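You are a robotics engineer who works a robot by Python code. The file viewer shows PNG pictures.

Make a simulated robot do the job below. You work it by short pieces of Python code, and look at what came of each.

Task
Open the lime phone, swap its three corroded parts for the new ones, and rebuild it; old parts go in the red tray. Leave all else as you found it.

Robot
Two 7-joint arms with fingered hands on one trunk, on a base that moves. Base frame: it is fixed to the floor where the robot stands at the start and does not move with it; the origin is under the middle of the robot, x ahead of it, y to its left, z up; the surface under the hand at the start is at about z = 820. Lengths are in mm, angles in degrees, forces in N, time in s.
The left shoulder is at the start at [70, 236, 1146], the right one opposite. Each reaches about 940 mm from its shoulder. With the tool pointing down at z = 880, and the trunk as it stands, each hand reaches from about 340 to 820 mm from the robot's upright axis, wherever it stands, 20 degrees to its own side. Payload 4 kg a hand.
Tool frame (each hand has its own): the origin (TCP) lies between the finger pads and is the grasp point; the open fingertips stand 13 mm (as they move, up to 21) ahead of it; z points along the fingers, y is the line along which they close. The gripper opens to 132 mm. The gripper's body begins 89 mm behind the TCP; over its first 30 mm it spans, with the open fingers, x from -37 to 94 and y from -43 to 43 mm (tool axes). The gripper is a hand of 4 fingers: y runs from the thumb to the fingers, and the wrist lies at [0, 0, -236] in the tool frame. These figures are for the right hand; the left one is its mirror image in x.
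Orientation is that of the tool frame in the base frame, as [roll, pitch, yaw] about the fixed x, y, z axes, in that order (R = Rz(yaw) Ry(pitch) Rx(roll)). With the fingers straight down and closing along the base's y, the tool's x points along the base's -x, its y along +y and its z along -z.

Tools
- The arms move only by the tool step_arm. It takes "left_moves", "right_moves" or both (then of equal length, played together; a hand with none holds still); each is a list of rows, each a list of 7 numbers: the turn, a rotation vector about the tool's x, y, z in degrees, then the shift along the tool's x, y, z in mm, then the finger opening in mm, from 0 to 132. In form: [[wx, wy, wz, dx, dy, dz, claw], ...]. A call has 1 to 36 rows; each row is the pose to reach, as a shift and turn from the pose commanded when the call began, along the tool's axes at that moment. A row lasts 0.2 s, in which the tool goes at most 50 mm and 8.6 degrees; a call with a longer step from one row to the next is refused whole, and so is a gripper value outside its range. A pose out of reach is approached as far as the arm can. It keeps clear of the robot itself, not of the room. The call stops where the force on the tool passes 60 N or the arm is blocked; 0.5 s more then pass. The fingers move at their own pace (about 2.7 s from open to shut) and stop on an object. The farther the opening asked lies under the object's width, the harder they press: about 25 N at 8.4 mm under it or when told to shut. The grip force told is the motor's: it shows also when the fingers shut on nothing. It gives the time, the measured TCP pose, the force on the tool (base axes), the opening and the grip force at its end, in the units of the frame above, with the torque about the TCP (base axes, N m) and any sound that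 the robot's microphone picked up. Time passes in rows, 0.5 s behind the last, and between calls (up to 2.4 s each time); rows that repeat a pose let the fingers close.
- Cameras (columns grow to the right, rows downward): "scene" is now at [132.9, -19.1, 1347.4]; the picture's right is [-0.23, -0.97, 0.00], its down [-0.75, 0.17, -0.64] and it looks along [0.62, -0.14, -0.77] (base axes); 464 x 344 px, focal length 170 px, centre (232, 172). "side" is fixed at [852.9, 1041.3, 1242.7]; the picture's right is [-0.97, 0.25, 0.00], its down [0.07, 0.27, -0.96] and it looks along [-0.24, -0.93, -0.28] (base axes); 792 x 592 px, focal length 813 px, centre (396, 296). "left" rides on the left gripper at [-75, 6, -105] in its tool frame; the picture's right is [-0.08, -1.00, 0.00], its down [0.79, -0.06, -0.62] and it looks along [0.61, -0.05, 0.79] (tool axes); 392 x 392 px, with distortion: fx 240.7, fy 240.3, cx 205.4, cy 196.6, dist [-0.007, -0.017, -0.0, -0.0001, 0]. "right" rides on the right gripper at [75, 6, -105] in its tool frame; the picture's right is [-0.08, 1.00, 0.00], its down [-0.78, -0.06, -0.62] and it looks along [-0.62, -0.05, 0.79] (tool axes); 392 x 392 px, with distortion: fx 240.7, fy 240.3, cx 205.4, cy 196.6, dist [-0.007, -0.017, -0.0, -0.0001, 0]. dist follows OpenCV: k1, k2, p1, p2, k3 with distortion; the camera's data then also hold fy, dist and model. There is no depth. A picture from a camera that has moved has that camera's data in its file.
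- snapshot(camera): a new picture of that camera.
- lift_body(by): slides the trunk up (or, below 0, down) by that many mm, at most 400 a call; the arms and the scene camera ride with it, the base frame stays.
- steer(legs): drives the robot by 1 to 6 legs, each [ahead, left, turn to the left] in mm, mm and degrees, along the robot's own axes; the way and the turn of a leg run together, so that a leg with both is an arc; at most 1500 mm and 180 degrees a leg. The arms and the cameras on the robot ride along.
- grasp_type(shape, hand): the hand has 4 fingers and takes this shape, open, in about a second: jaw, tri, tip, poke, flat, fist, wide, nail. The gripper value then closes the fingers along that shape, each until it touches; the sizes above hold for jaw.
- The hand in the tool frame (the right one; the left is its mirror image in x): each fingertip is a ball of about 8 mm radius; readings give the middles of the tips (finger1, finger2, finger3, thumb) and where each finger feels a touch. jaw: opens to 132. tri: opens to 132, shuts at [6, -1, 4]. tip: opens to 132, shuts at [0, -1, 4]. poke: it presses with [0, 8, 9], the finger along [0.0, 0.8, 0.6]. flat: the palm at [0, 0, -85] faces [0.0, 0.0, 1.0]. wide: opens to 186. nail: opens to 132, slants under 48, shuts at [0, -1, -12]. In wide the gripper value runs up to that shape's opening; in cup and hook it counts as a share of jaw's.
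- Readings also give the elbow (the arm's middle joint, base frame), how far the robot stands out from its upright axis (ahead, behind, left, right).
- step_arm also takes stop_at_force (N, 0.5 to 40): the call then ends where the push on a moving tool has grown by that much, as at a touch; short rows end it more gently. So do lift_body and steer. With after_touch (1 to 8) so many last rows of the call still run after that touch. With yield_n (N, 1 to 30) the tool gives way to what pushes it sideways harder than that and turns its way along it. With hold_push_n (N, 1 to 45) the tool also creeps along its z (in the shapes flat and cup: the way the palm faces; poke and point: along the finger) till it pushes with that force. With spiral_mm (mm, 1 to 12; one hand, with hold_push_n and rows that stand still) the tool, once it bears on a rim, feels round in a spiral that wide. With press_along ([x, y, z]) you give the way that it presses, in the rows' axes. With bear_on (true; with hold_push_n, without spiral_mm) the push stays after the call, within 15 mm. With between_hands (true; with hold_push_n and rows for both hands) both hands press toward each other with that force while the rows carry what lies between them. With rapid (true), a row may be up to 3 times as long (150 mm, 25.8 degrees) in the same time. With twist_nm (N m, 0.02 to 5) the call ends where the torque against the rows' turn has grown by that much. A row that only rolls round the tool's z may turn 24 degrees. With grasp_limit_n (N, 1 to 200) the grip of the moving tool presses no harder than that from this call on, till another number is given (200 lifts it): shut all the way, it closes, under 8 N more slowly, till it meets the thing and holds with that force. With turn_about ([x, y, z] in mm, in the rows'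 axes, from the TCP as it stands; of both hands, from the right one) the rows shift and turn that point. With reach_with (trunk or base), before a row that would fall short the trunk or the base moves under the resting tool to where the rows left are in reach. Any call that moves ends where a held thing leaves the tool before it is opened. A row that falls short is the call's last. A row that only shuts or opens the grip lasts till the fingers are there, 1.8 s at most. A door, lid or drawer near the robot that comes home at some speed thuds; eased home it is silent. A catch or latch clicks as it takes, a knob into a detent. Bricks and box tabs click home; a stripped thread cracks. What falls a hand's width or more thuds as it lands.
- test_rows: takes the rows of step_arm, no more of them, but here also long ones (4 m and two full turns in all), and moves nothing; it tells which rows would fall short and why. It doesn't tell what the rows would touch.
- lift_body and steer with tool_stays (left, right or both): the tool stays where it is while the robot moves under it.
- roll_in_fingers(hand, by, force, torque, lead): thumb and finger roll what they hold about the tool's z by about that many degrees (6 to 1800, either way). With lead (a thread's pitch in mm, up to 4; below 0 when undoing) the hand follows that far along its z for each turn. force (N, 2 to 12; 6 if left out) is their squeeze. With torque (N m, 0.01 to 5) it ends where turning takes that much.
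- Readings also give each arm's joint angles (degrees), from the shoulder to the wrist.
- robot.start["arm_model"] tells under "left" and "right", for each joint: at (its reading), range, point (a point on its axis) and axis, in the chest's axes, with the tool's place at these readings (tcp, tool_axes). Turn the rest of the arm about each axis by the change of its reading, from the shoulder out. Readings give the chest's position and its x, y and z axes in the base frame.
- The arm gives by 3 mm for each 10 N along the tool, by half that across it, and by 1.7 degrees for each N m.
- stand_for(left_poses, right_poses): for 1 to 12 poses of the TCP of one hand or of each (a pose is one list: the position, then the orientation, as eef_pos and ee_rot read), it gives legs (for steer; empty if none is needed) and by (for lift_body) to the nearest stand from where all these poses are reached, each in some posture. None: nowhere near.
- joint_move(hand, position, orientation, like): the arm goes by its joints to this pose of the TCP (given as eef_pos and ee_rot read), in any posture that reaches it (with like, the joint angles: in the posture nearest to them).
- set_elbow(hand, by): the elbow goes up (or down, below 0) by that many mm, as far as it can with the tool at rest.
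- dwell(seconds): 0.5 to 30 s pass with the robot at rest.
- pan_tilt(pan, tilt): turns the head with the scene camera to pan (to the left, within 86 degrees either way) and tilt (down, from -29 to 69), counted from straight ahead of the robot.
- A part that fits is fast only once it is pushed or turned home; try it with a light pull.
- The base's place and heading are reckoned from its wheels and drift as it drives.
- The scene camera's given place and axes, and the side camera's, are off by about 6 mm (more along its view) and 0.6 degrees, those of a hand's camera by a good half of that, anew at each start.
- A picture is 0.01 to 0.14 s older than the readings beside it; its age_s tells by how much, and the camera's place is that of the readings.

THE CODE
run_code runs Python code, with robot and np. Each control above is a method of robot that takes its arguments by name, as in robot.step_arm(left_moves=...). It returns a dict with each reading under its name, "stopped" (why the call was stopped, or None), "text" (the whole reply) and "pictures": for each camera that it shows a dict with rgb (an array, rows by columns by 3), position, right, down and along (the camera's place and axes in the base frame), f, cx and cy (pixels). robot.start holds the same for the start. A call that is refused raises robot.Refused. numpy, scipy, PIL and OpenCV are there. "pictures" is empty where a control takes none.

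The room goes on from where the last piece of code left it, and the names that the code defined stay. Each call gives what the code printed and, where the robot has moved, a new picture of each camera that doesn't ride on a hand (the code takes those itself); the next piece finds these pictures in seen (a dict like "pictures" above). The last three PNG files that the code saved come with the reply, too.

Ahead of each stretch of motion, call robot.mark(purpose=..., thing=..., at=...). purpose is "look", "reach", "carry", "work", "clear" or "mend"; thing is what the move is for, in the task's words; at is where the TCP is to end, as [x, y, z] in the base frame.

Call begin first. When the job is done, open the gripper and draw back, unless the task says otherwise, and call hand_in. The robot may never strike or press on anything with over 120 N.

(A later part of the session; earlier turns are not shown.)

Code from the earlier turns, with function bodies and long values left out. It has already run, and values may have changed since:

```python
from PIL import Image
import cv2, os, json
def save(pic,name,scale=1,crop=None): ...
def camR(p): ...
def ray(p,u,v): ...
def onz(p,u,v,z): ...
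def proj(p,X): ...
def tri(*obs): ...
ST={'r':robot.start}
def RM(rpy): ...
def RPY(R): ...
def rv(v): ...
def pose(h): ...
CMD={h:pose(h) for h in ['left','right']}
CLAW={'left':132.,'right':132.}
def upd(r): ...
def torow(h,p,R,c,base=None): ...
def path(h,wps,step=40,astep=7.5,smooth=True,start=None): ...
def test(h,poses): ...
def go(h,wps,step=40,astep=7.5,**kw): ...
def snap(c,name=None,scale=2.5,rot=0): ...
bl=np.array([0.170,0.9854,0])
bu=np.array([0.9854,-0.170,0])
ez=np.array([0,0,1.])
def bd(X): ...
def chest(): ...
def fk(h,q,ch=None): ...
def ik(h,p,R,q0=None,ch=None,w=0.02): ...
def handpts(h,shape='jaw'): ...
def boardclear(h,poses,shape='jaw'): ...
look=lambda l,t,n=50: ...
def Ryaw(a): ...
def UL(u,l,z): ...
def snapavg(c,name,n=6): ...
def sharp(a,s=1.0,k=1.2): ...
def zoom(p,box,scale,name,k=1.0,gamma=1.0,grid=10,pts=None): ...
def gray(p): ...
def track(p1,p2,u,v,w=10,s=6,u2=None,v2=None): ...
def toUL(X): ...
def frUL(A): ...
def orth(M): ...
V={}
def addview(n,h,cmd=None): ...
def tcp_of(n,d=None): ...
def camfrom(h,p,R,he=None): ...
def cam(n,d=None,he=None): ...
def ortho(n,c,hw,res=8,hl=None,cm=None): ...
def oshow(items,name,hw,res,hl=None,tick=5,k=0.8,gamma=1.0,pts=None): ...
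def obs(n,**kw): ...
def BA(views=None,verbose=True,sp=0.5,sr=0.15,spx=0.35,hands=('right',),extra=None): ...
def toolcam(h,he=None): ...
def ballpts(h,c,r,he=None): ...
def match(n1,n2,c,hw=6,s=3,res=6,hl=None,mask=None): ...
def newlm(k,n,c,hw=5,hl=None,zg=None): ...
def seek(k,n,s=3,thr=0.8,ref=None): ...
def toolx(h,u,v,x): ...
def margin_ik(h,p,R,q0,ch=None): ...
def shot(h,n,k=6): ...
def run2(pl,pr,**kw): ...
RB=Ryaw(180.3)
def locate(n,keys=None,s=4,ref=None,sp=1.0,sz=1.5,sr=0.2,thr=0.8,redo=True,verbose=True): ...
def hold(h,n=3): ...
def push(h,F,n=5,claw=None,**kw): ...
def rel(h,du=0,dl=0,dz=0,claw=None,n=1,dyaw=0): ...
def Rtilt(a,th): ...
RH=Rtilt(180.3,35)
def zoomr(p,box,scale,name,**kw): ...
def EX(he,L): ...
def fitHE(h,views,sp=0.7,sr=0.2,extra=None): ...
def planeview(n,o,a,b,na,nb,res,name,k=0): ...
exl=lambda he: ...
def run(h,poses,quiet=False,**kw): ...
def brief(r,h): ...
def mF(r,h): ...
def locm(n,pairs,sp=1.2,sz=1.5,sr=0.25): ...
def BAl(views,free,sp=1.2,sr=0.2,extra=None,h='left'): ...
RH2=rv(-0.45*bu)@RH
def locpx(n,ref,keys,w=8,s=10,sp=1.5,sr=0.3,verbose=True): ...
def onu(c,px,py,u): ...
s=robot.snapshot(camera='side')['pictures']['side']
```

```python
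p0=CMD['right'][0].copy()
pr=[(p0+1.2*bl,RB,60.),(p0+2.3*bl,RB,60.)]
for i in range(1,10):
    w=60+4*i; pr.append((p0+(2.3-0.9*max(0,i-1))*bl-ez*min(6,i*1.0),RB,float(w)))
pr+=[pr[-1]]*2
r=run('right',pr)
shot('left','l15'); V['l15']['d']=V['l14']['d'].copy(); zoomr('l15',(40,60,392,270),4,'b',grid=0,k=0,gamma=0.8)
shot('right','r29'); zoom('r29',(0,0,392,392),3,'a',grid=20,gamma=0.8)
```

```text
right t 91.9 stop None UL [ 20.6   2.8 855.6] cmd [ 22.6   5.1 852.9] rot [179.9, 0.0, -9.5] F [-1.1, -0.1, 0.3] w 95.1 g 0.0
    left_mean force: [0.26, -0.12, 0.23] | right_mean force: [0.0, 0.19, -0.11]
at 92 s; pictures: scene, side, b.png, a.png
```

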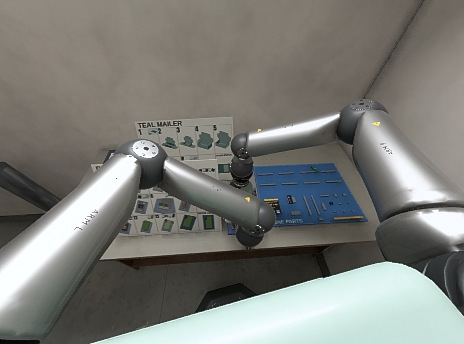

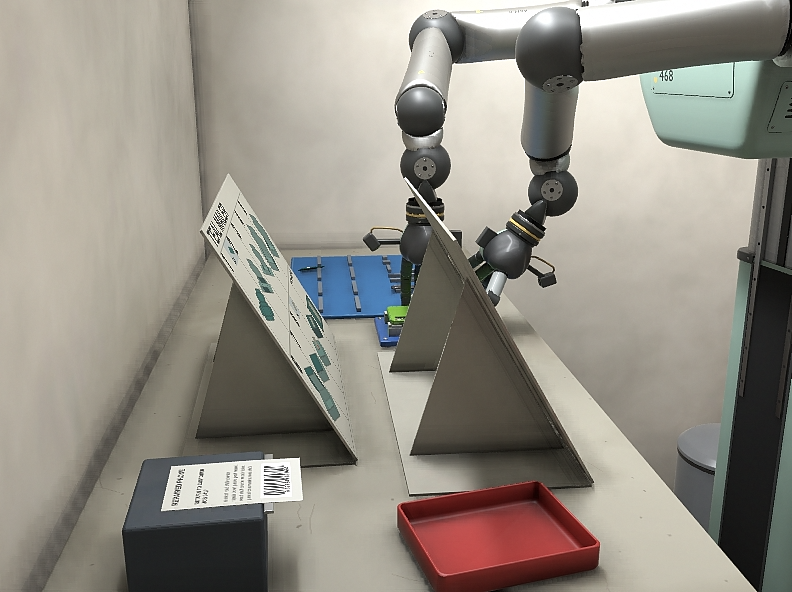

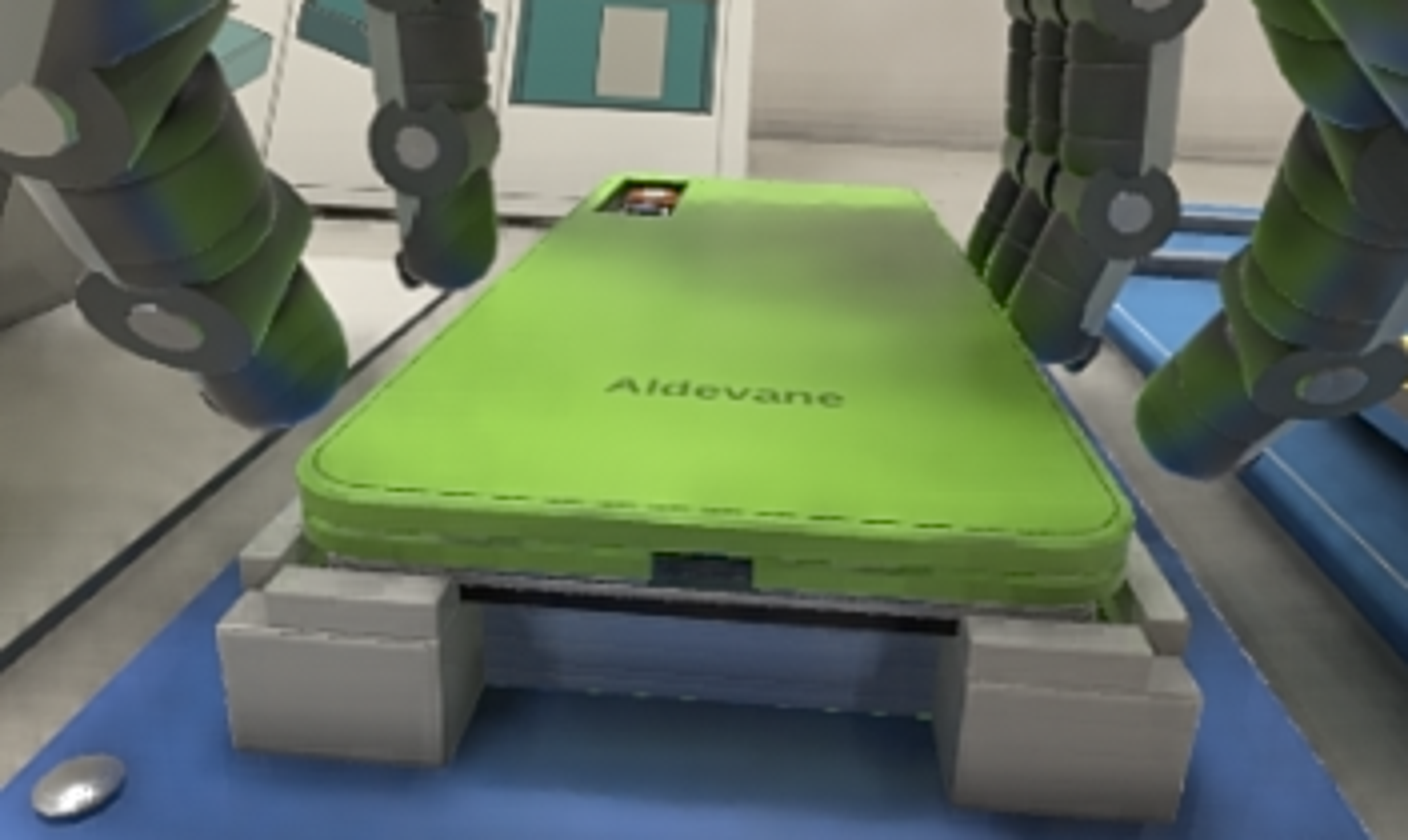

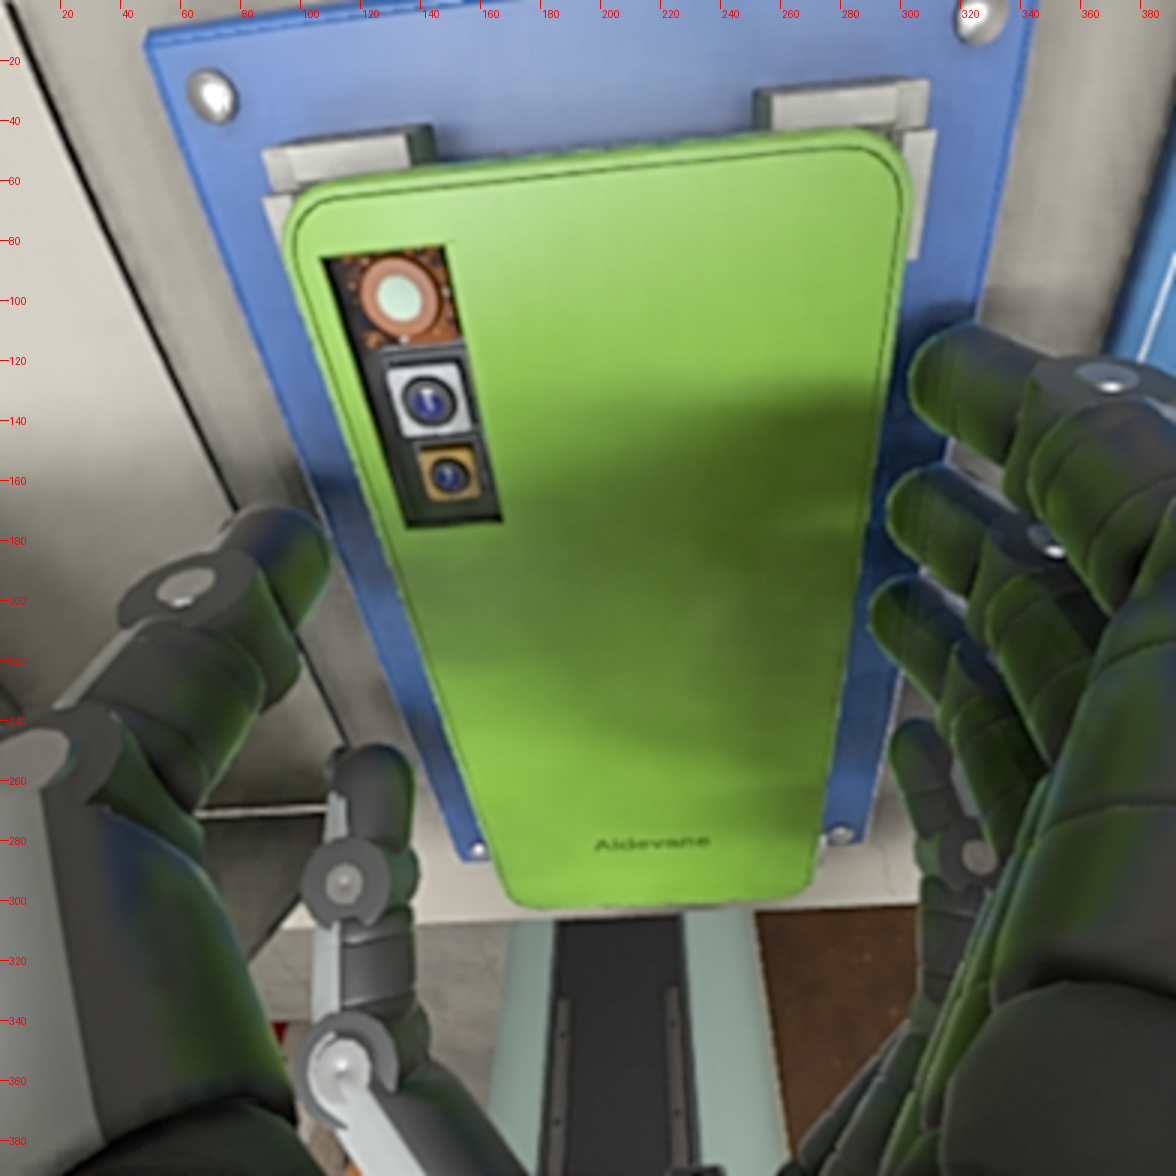

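```python
locate('r29',['sTL','tP2','tP4','tP3'],ref='r25',thr=0.7)
robot.mark(purpose='reach',thing='phone, to hold it down through the camera window',at=list(map(float,UL(39,26.5,868))))
pl=path('left',[(UL(-50,-2,875),RH,106),(UL(-75,0,903),RH,106)],step=20)
pr=path('right',[(UL(24,2,872),RB,96),(UL(50,0.5,880),RB,96)],step=15)
r=run2(pl,pr)
r=upd(robot.grasp_type(shape='poke',hand='left')); brief(r,'left'); print(r['left_fingertips']); CLAW['left']=132
shot('left','l16'); zoomr('l16',(0,0,392,392),3,'b',grid=0,k=0,gamma=0.8)
shot('right','r30'); zoom('r30',(0,0,392,392),3,'a',grid=20,gamma=0.8)
```

```text
r29 UL [ 22.78   4.03 853.69] cmd [ 22.64   5.14 852.9 ] drot [ 0.   -0.18 -0.04] res {'sTL': 0.5, 'tP2': 1.2, 'tP4': 1.2, 'tP3': 0.5}
left t 93.4 stop None UL [-76.3  -0.5 903.9] cmd [-75.   0. 903.] rot [-180.0, -34.9, -9.6] F [-0.6, 0.6, -0.2] w 105.6 g 0.0
right t 93.4 stop None UL [ 46.8  -1.1 881.3] cmd [ 50.    0.5 880. ] rot [179.9, 0.0, -9.5] F [0.0, 0.5, 0.7] w 95.1 g 0.0
left t 95.0 stop None UL [-77.4  -0.8 904.9] cmd [-75.   0. 903.] rot [-179.9, -34.9, -9.6] F [0.7, 0.5, -0.4] w 0.0 g 0.1
[[-23.0, 10.3, -32.2], [-0.4, 10.2, -30.8], [23.6, 10.1, -32.1], [0.2, 4.4, 3.3]]
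at 95 s; pictures: scene, side, b.png, a.png
```

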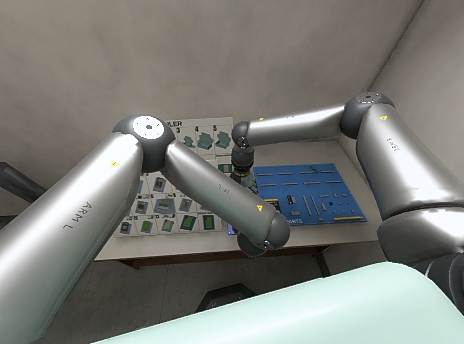

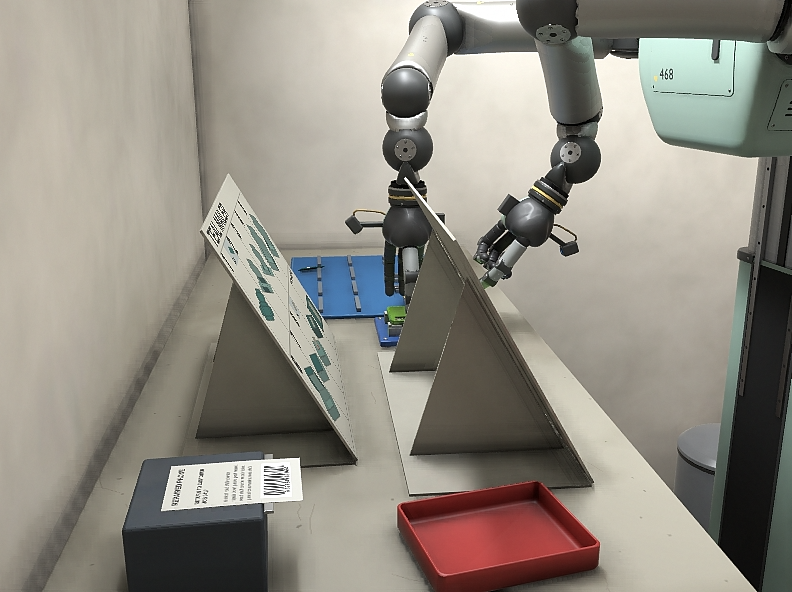

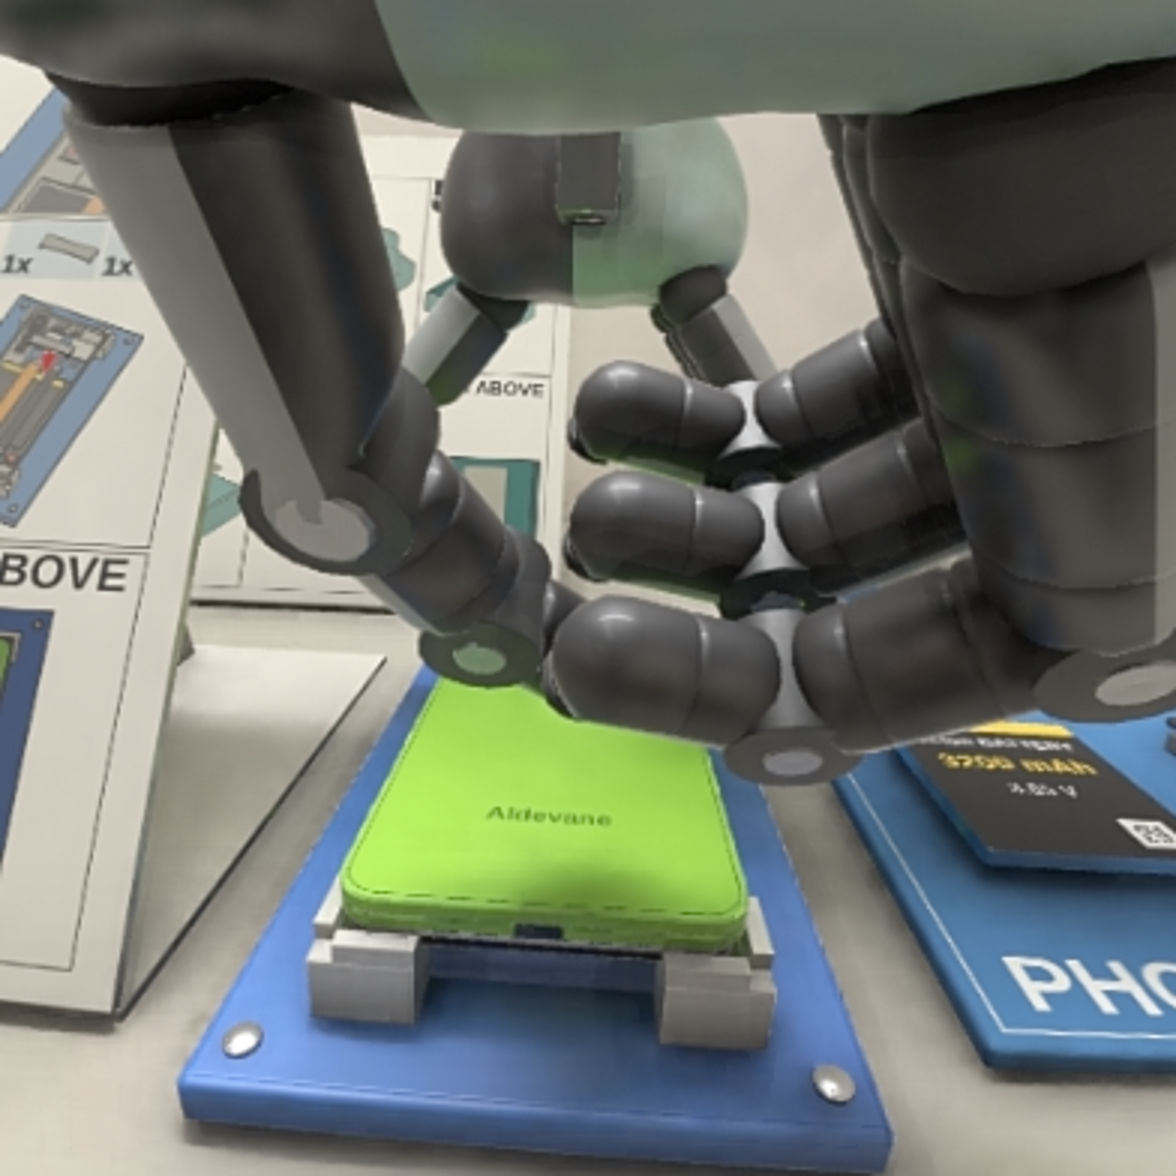

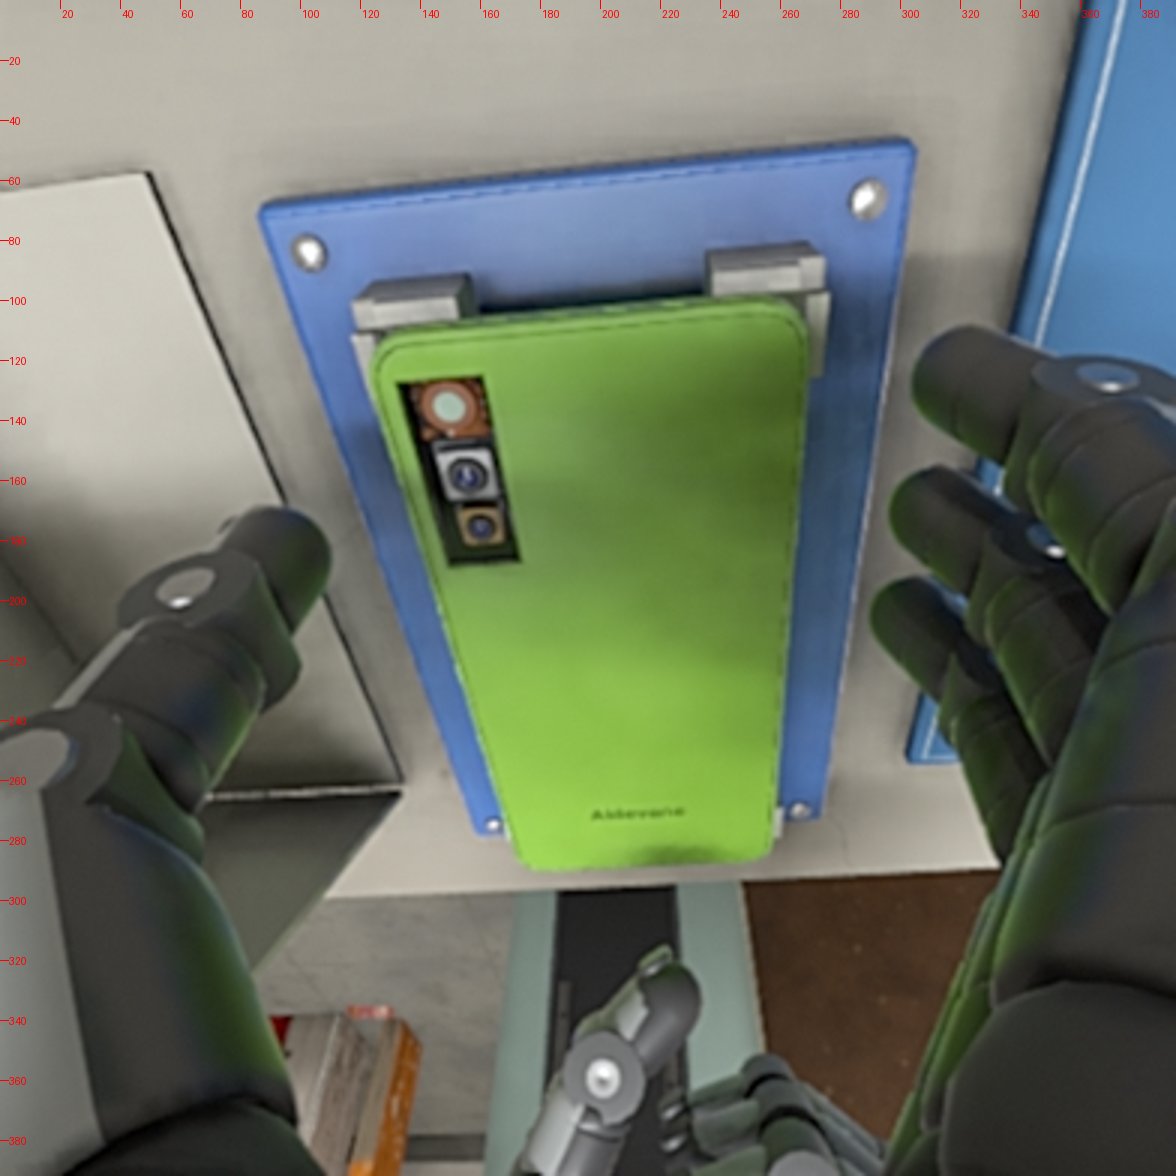

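```python
locate('r30',['sTL','sTR','tP2','tP4','tP3'],ref='r19',thr=0.7)
for nm,c in [('silver',(52,26.5,855.3)),('gold',(39.5,26.5,855)),('main',(65.5,26.5,855.5))]:
    ob=[(cam('r30'),*proj(cam('r30'),frUL(np.array(c)))[0])]
    for n in ['r29','r25']:
        c2,m=match('r30',n,c,3.5,2.5); ob.append((cam(n),*proj(cam(n),frUL(c2))[0])); print(n,round(m,2),end=' ')
    X,e=tri(*ob); print(nm,toUL(X),e)
oshow([(n,(52,26,855.3)) for n in ['r30','r29','r19']],'a',28,16,16,gamma=0.7)
RPK=Rtilt(180.3,-20)
q,m=margin_ik('right',UL(42,31,868),RPK,ST['r']['right_joint angles']); print(q.round(),m)
```

```text
r30 UL [ 49.57  -0.59 880.82] cmd [ 50.    0.5 880. ] drot [-0.03 -0.04  0.01] res {'sTL': 0.2, 'sTR': 0.1, 'tP2': 0.1, 'tP4': 0.2, 'tP3': 0.0}
r29 0.96 r25 0.96 silver [ 50.7   27.21 852.8 ] [0.03, 0.2, 0.18]
r29 0.93 r25 0.95 gold [ 36.54  27.95 850.29] [0.13, 0.27, 0.26]
r29 0.98 r25 0.99 main [ 64.62  27.14 853.45] [0.06, 0.13, 0.12]
[  94.   13. -126.   73.  -63.   32. -110.] 20.588013189477266
at 95 s; pictures: a.png
```

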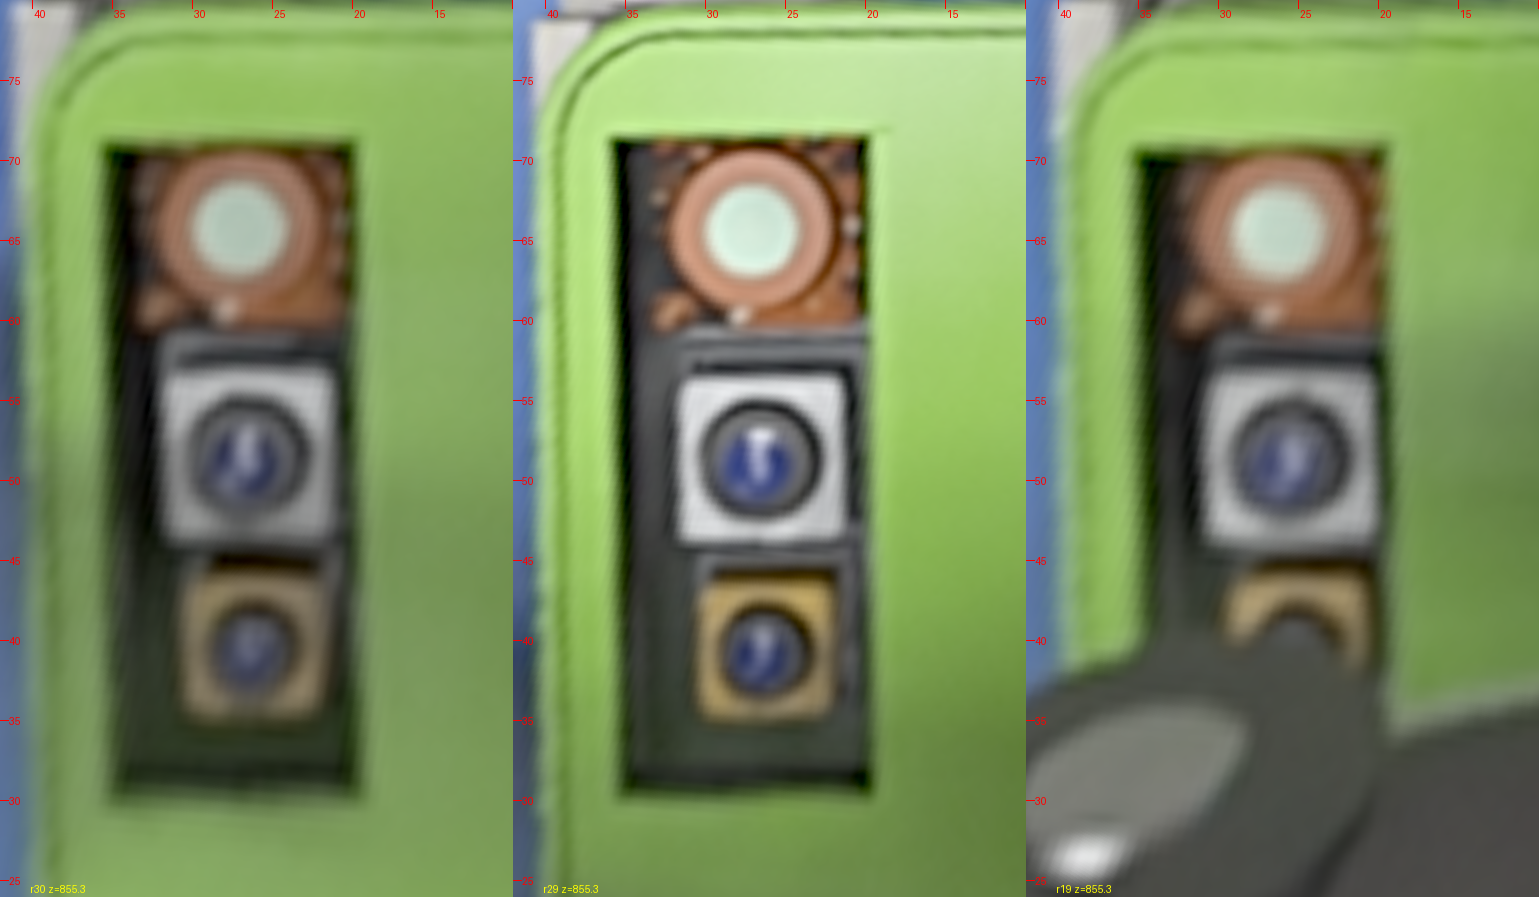

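```python
RC=Ryaw(90.3)
tgt=UL(50.5+74,27.3+0.9,876)
robot.mark(purpose='reach',thing='phone, to hold it down through the camera window',at=list(map(float,tgt-10*ez)))
r=upd(robot.grasp_type(shape='tip',hand='right')); CLAW['right']=132
r=upd(robot.grasp_type(shape='tip',hand='left')); CLAW['left']=132
pr=path('right',[(UL(95,8,884),Ryaw(130),132),(tgt,RC,132)],astep=8.3)
pl=path('left',[(UL(-75,0,903),RH,100),(UL(-45,0,885),RH,96)],step=8); pl=[(a,b,96.) for a,b,c in pl]
pl=[(CMD['left'][0],RH,96.)]*4+pl
print(test('right',pr).split('\n')[0])
r=run2(pl,pr); print(r['right_fingertips'])
shot('left','l17'); zoomr('l17',(100,130,330,290),6,'b',grid=0,k=0,gamma=0.8)
shot('right','r31'); zoom('r31',(0,0,392,392),3,'a',grid=20,gamma=0.8)
```

```text
every row is in reach
left t 99.7 stop None UL [-46.5  -0.7 886.2] cmd [-45.   0. 885.] rot [-179.9, -34.9, -9.6] F [-0.6, -0.1, 0.5] w 95.2 g 0.1
right t 99.7 stop None UL [122.7  26.5 877.4] cmd [124.5  28.2 876. ] rot [-180.0, 0.1, -99.9] F [0.0, 1.1, 0.9] w 132.2 g 0.0
[[23.1, 101.9, -12.2], [0.3, 74.0, 4.9], [-22.8, 102.1, -12.3], [0.7, -74.2, 4.4]]
at 100 s; pictures: scene, side, b.png, a.png
```

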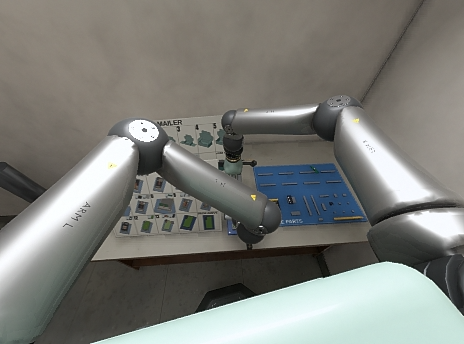

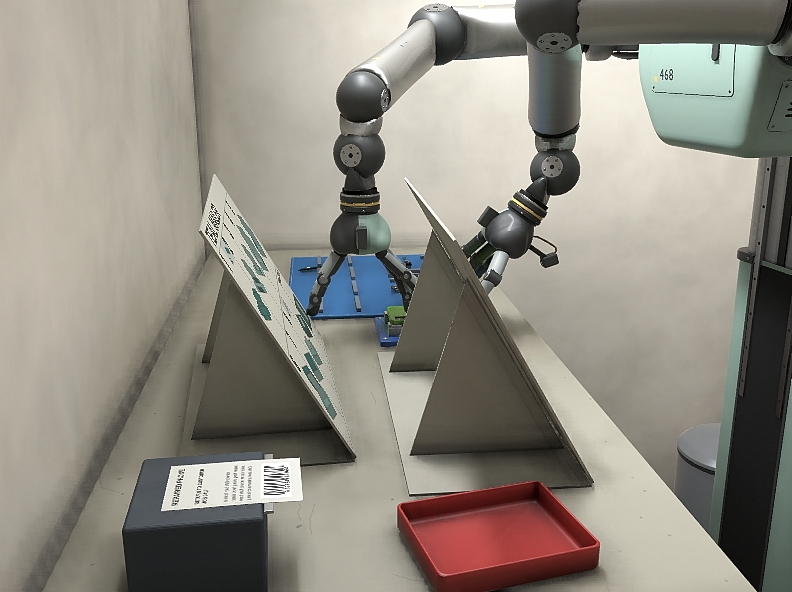

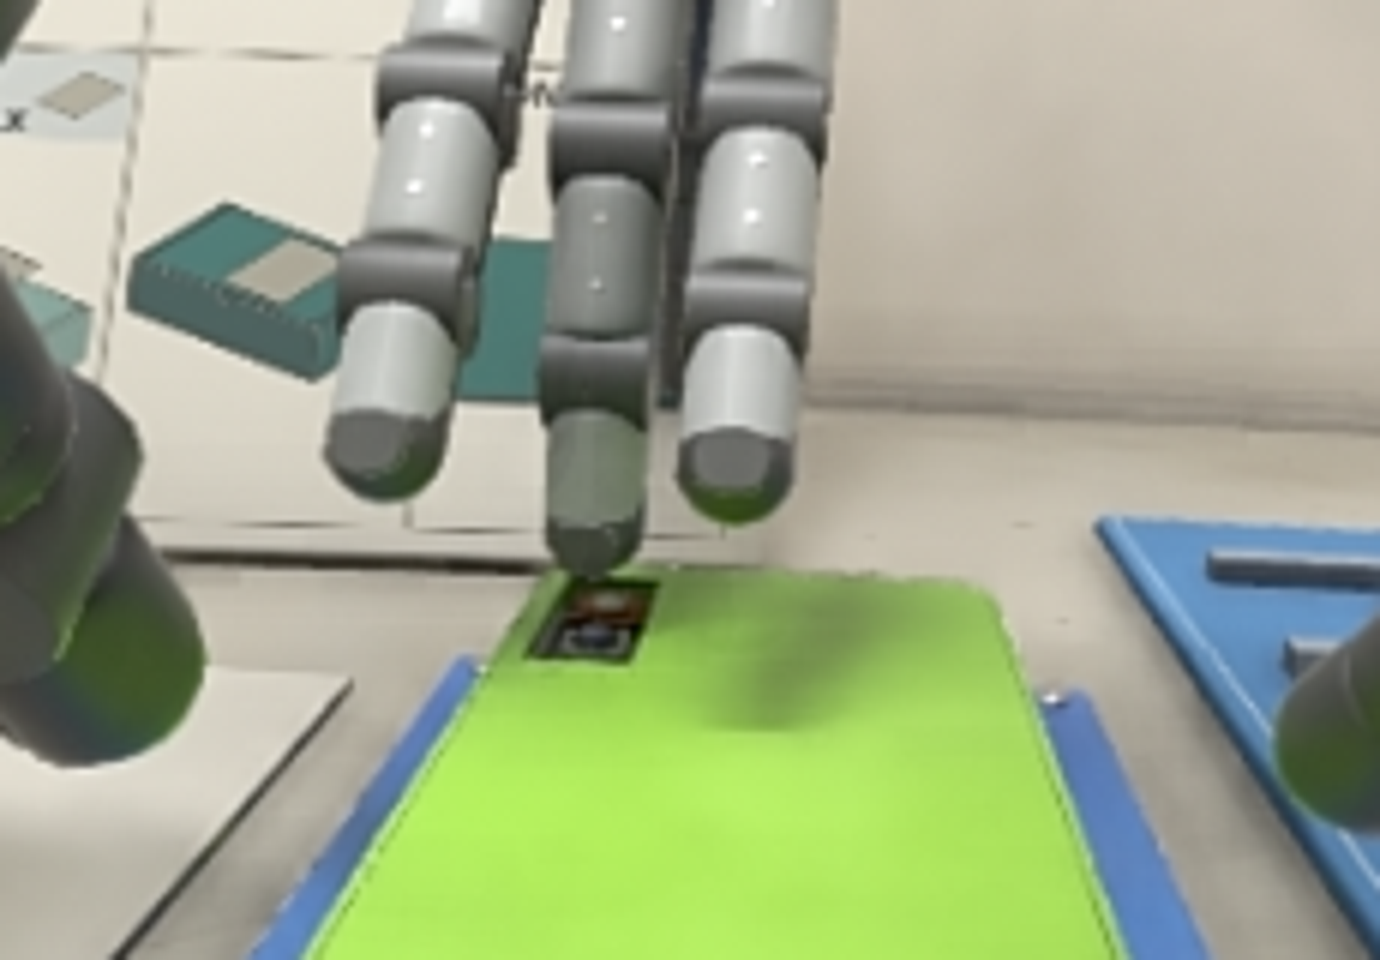

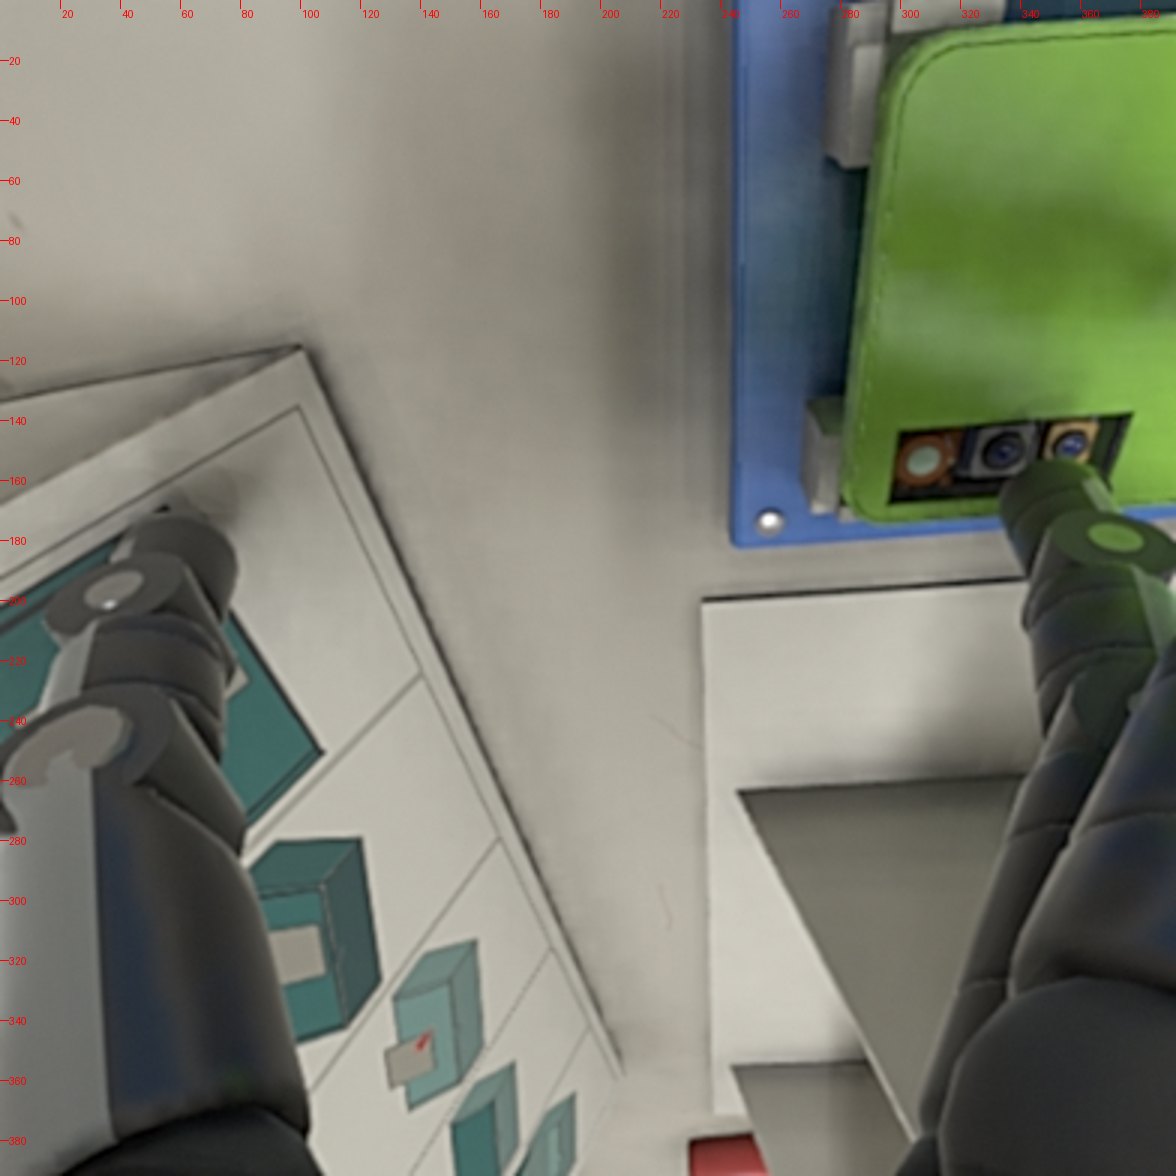

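```python
zoom('r30',(120,115,185,195),12,'a',gamma=0.7); zoom('r31',(245,125,392,185),10,'b',gamma=0.7)
pr=[(CMD['right'][0]-10*bu*s,RC,132-20*s) for s in (0.5,1,1)]
r=run('right',pr); print(r['right_fingertips'])
shot('right','r32'); zoom('r32',(215,125,392,185),9,'c',gamma=0.7)
```

```text
right t 100.7 stop None UL [113.6  26.7 878.8] cmd [114.5  28.2 876. ] rot [-180.0, 0.1, -99.8] F [0.5, 0.4, -0.7] w 115.5 g 0.2
[[23.1, 101.9, -12.2], [-0.1, 64.1, 5.8], [-22.8, 102.1, -12.3], [0.5, -67.2, 4.3]]
at 101 s; pictures: scene, side, a.png, b.png, c.png
```

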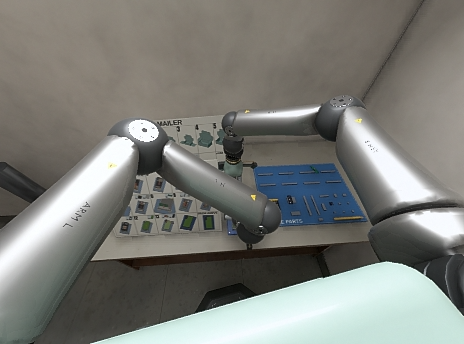

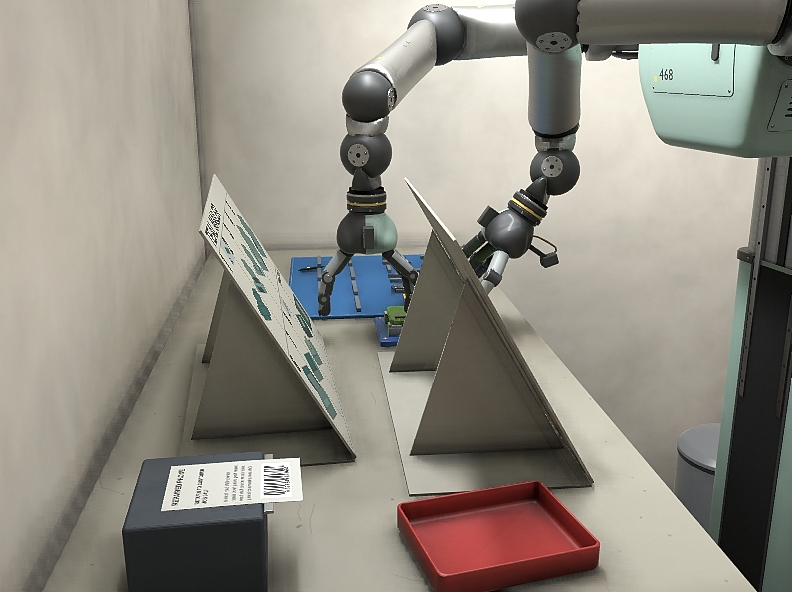

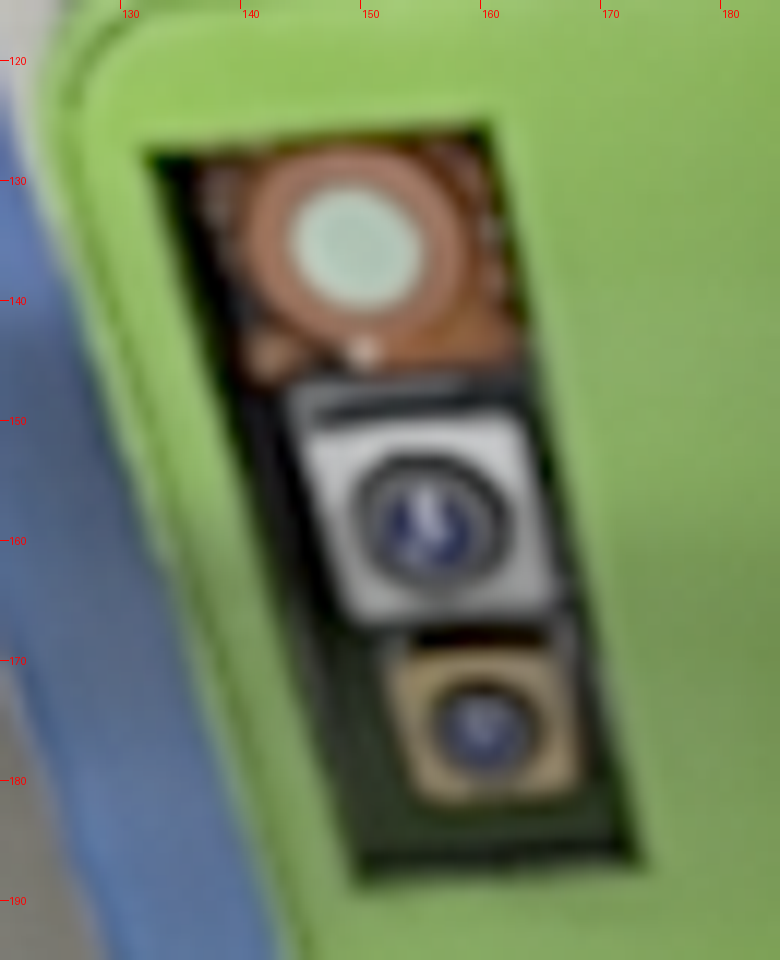

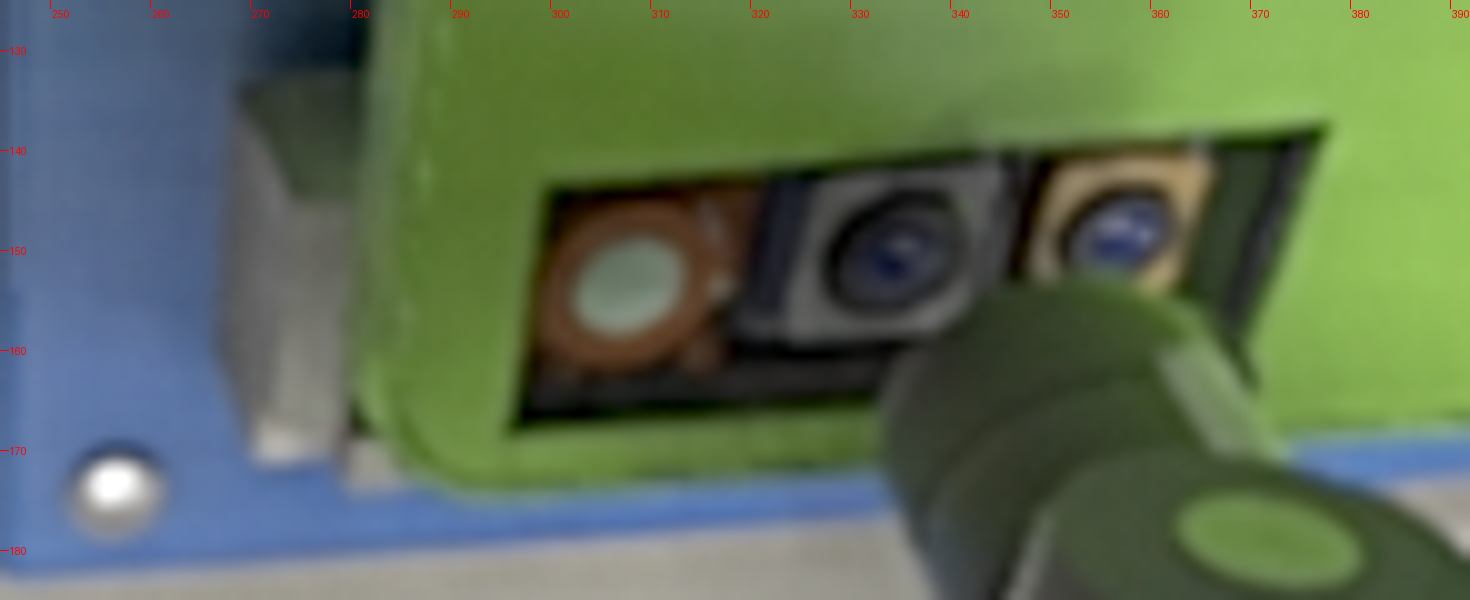

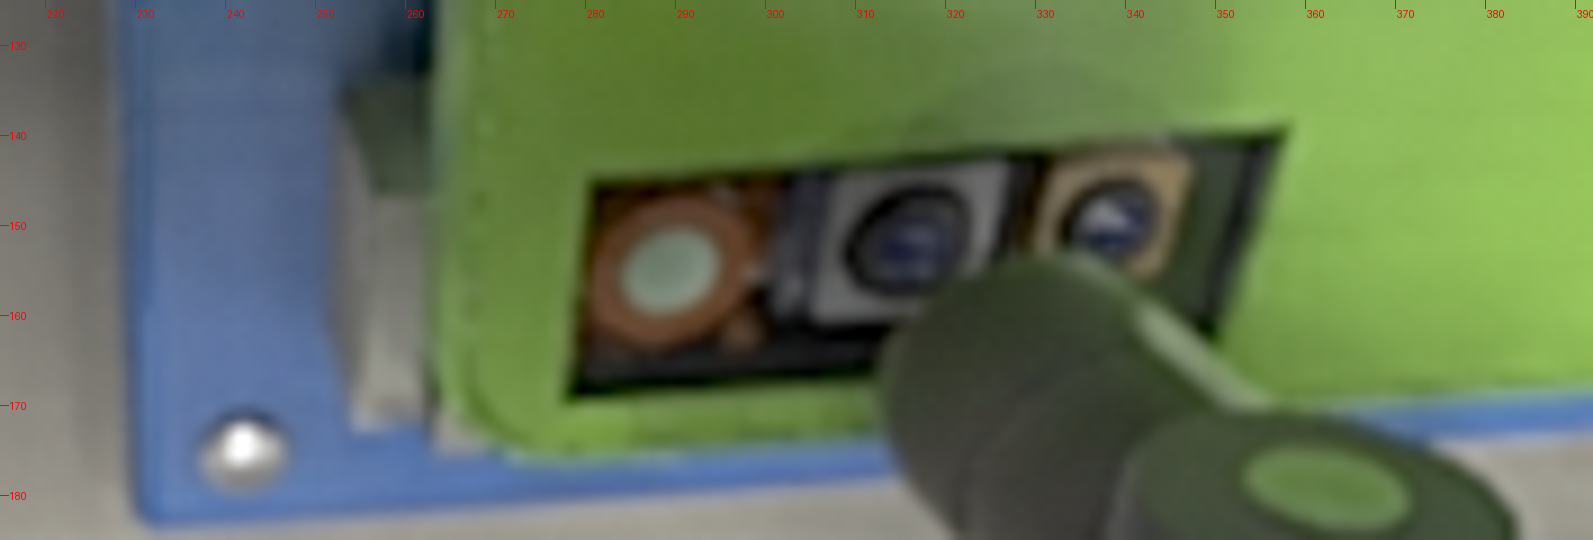

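```python
zoom('r32',(0,0,392,392),3,'a',gamma=0.8,grid=20)
```

```text
at 101 s; pictures: a.png
```

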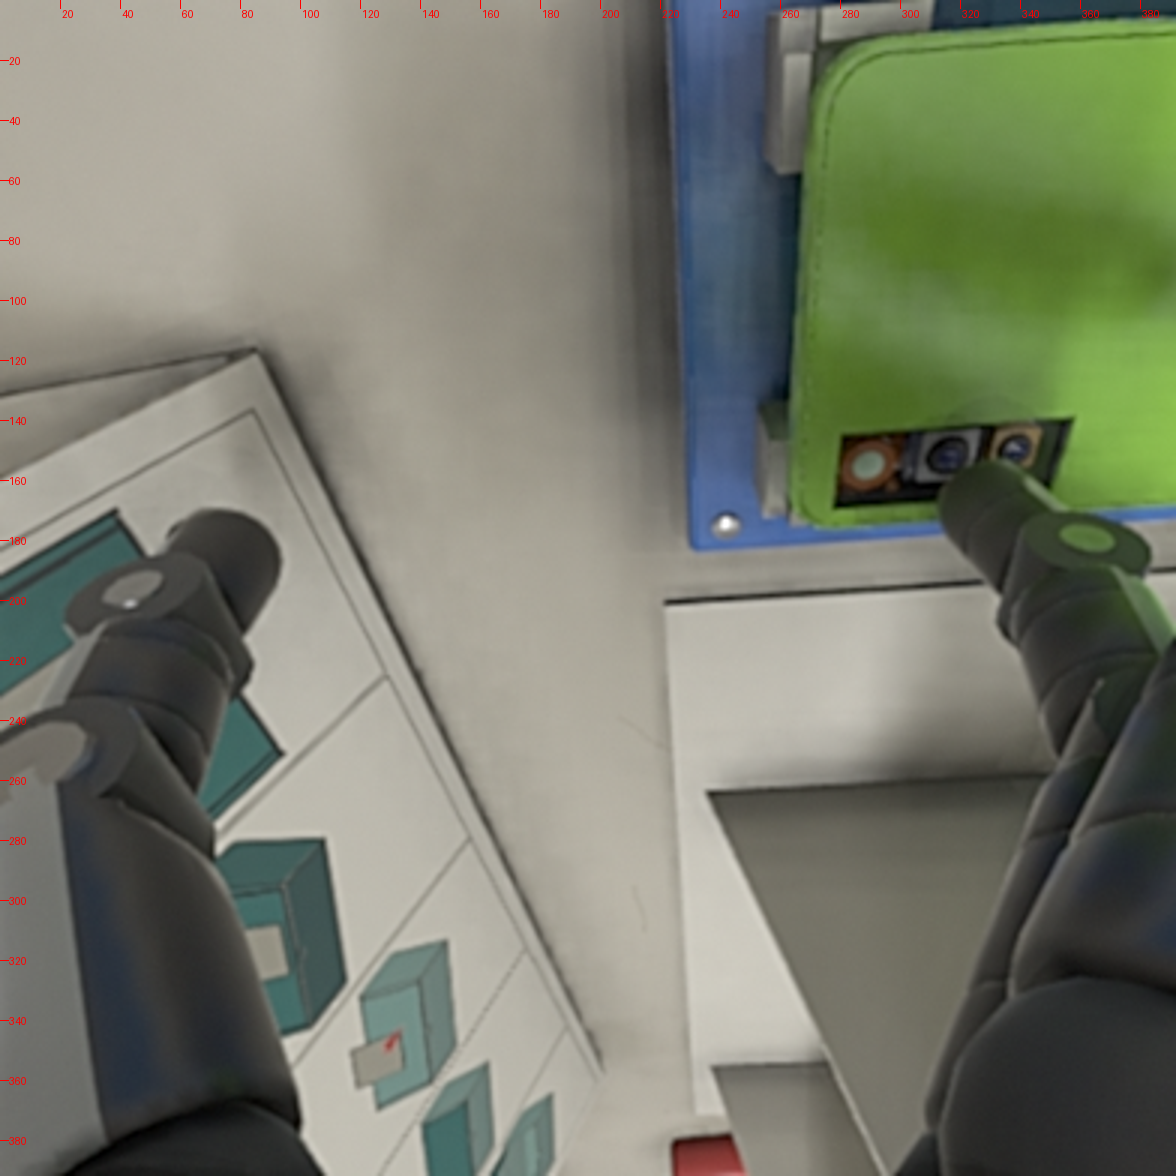

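```python
for nm,px in (('FL',(131.8,127.3)),('FR',(161,125)),('NR',(174,187.5)),('NL',(149.5,189))):
    print(nm,toUL(onz(cam('r30'),*px,856.7)).round(1))
print('r30',toUL(tcp_of('r30')[0]),V['r30']['d'])
for nm,px in (('FR',(280.3,145)),('FL',(277.7,169.7)),('NR',(358.3,138.8))):
    print(nm,toUL(onz(cam('r32'),*px,856.7)).round(1))
print('sTL',toUL(onz(cam('r32'),242,175,831.8)).round(1))
print('r32',toUL(tcp_of('r32')[0]),V['r32']['d'])
print(ST['r']['text'])
```

```text
FL [ 71.8  35.1 856.7]
FR [ 71.8  19.4 856.7]
NR [ 31.1  19.  856.7]
NL [ 31.   34.7 856.7]
r30 [ 49.57  -0.59 880.82] [-0.6  -1.    0.82 -0.03 -0.04  0.01]
FR [ 72.1  19.8 856.7]
FL [ 71.9  35.3 856.7]
NR [ 31.6  19.2 856.7]
sTL [ 89.1  53.7 831.8]
r32 [114.49  28.2  876.  ] [0. 0. 0. 0. 0. 0.]
t: 100.7
left_eef_pos: [419.3, -128.3, 886.2]
left_ee_rot: [-179.9, -34.9, -9.6]
left_contact_force: [0.2, -0.1, 0.1]
left_moment: [0.03, 0.03, 0.01]
left_width: 95.2
left_gripper_force: 0.1
left_shape: tip
left_fingertips: [[-23.0, 102.8, -12.9], [0.3, 54.8, 5.1], [22.7, 98.1, -8.0], [-0.2, -58.4, 3.8]]
left_joint angles: [93.5, -20.9, -120.4, 103.6, -74.4, -35.7, 118.6]
left_elbow: [386.1, 86.3, 1305.5]
right_eef_pos: [581.5, -128.5, 878.8]
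right_ee_rot: [-180.0, 0.1, -99.8]
right_contact_force: [0.5, 0.4, -0.7]
right_moment: [0.0, -0.02, 0.01]
right_width: 115.5
right_gripper_force: 0.2
right_shape: tip
right_fingertips: [[23.1, 101.9, -12.2], [-0.1, 64.1, 5.8], [-22.8, 102.1, -12.3], [0.5, -67.2, 4.3]]
right_joint angles: [89.3, 20.9, -109.8, 79.0, -70.0, 2.9, -21.6]
right_elbow: [404.3, -332.6, 1290.2]
right joints allow a turn about the tool's z of: [200.0, -170.0]
trunk travel left (down, up): [-780.0, 160.0]
robot x, y, heading: [-0.9, -0.1, -0.1]
stands out: [662.0, 288.0, 308.0, 414.0]
chest position: [4.3, -1.0, 1302.4]
chest axes: [[1.0, 0.0, -0.0039], [0.0, 1.0, 0.0012], [0.0039, -0.0012, 1.0]]
head pan, tilt: [-13.0, 50.2]
at 101 s; pictures: none, as the robot has not moved
```

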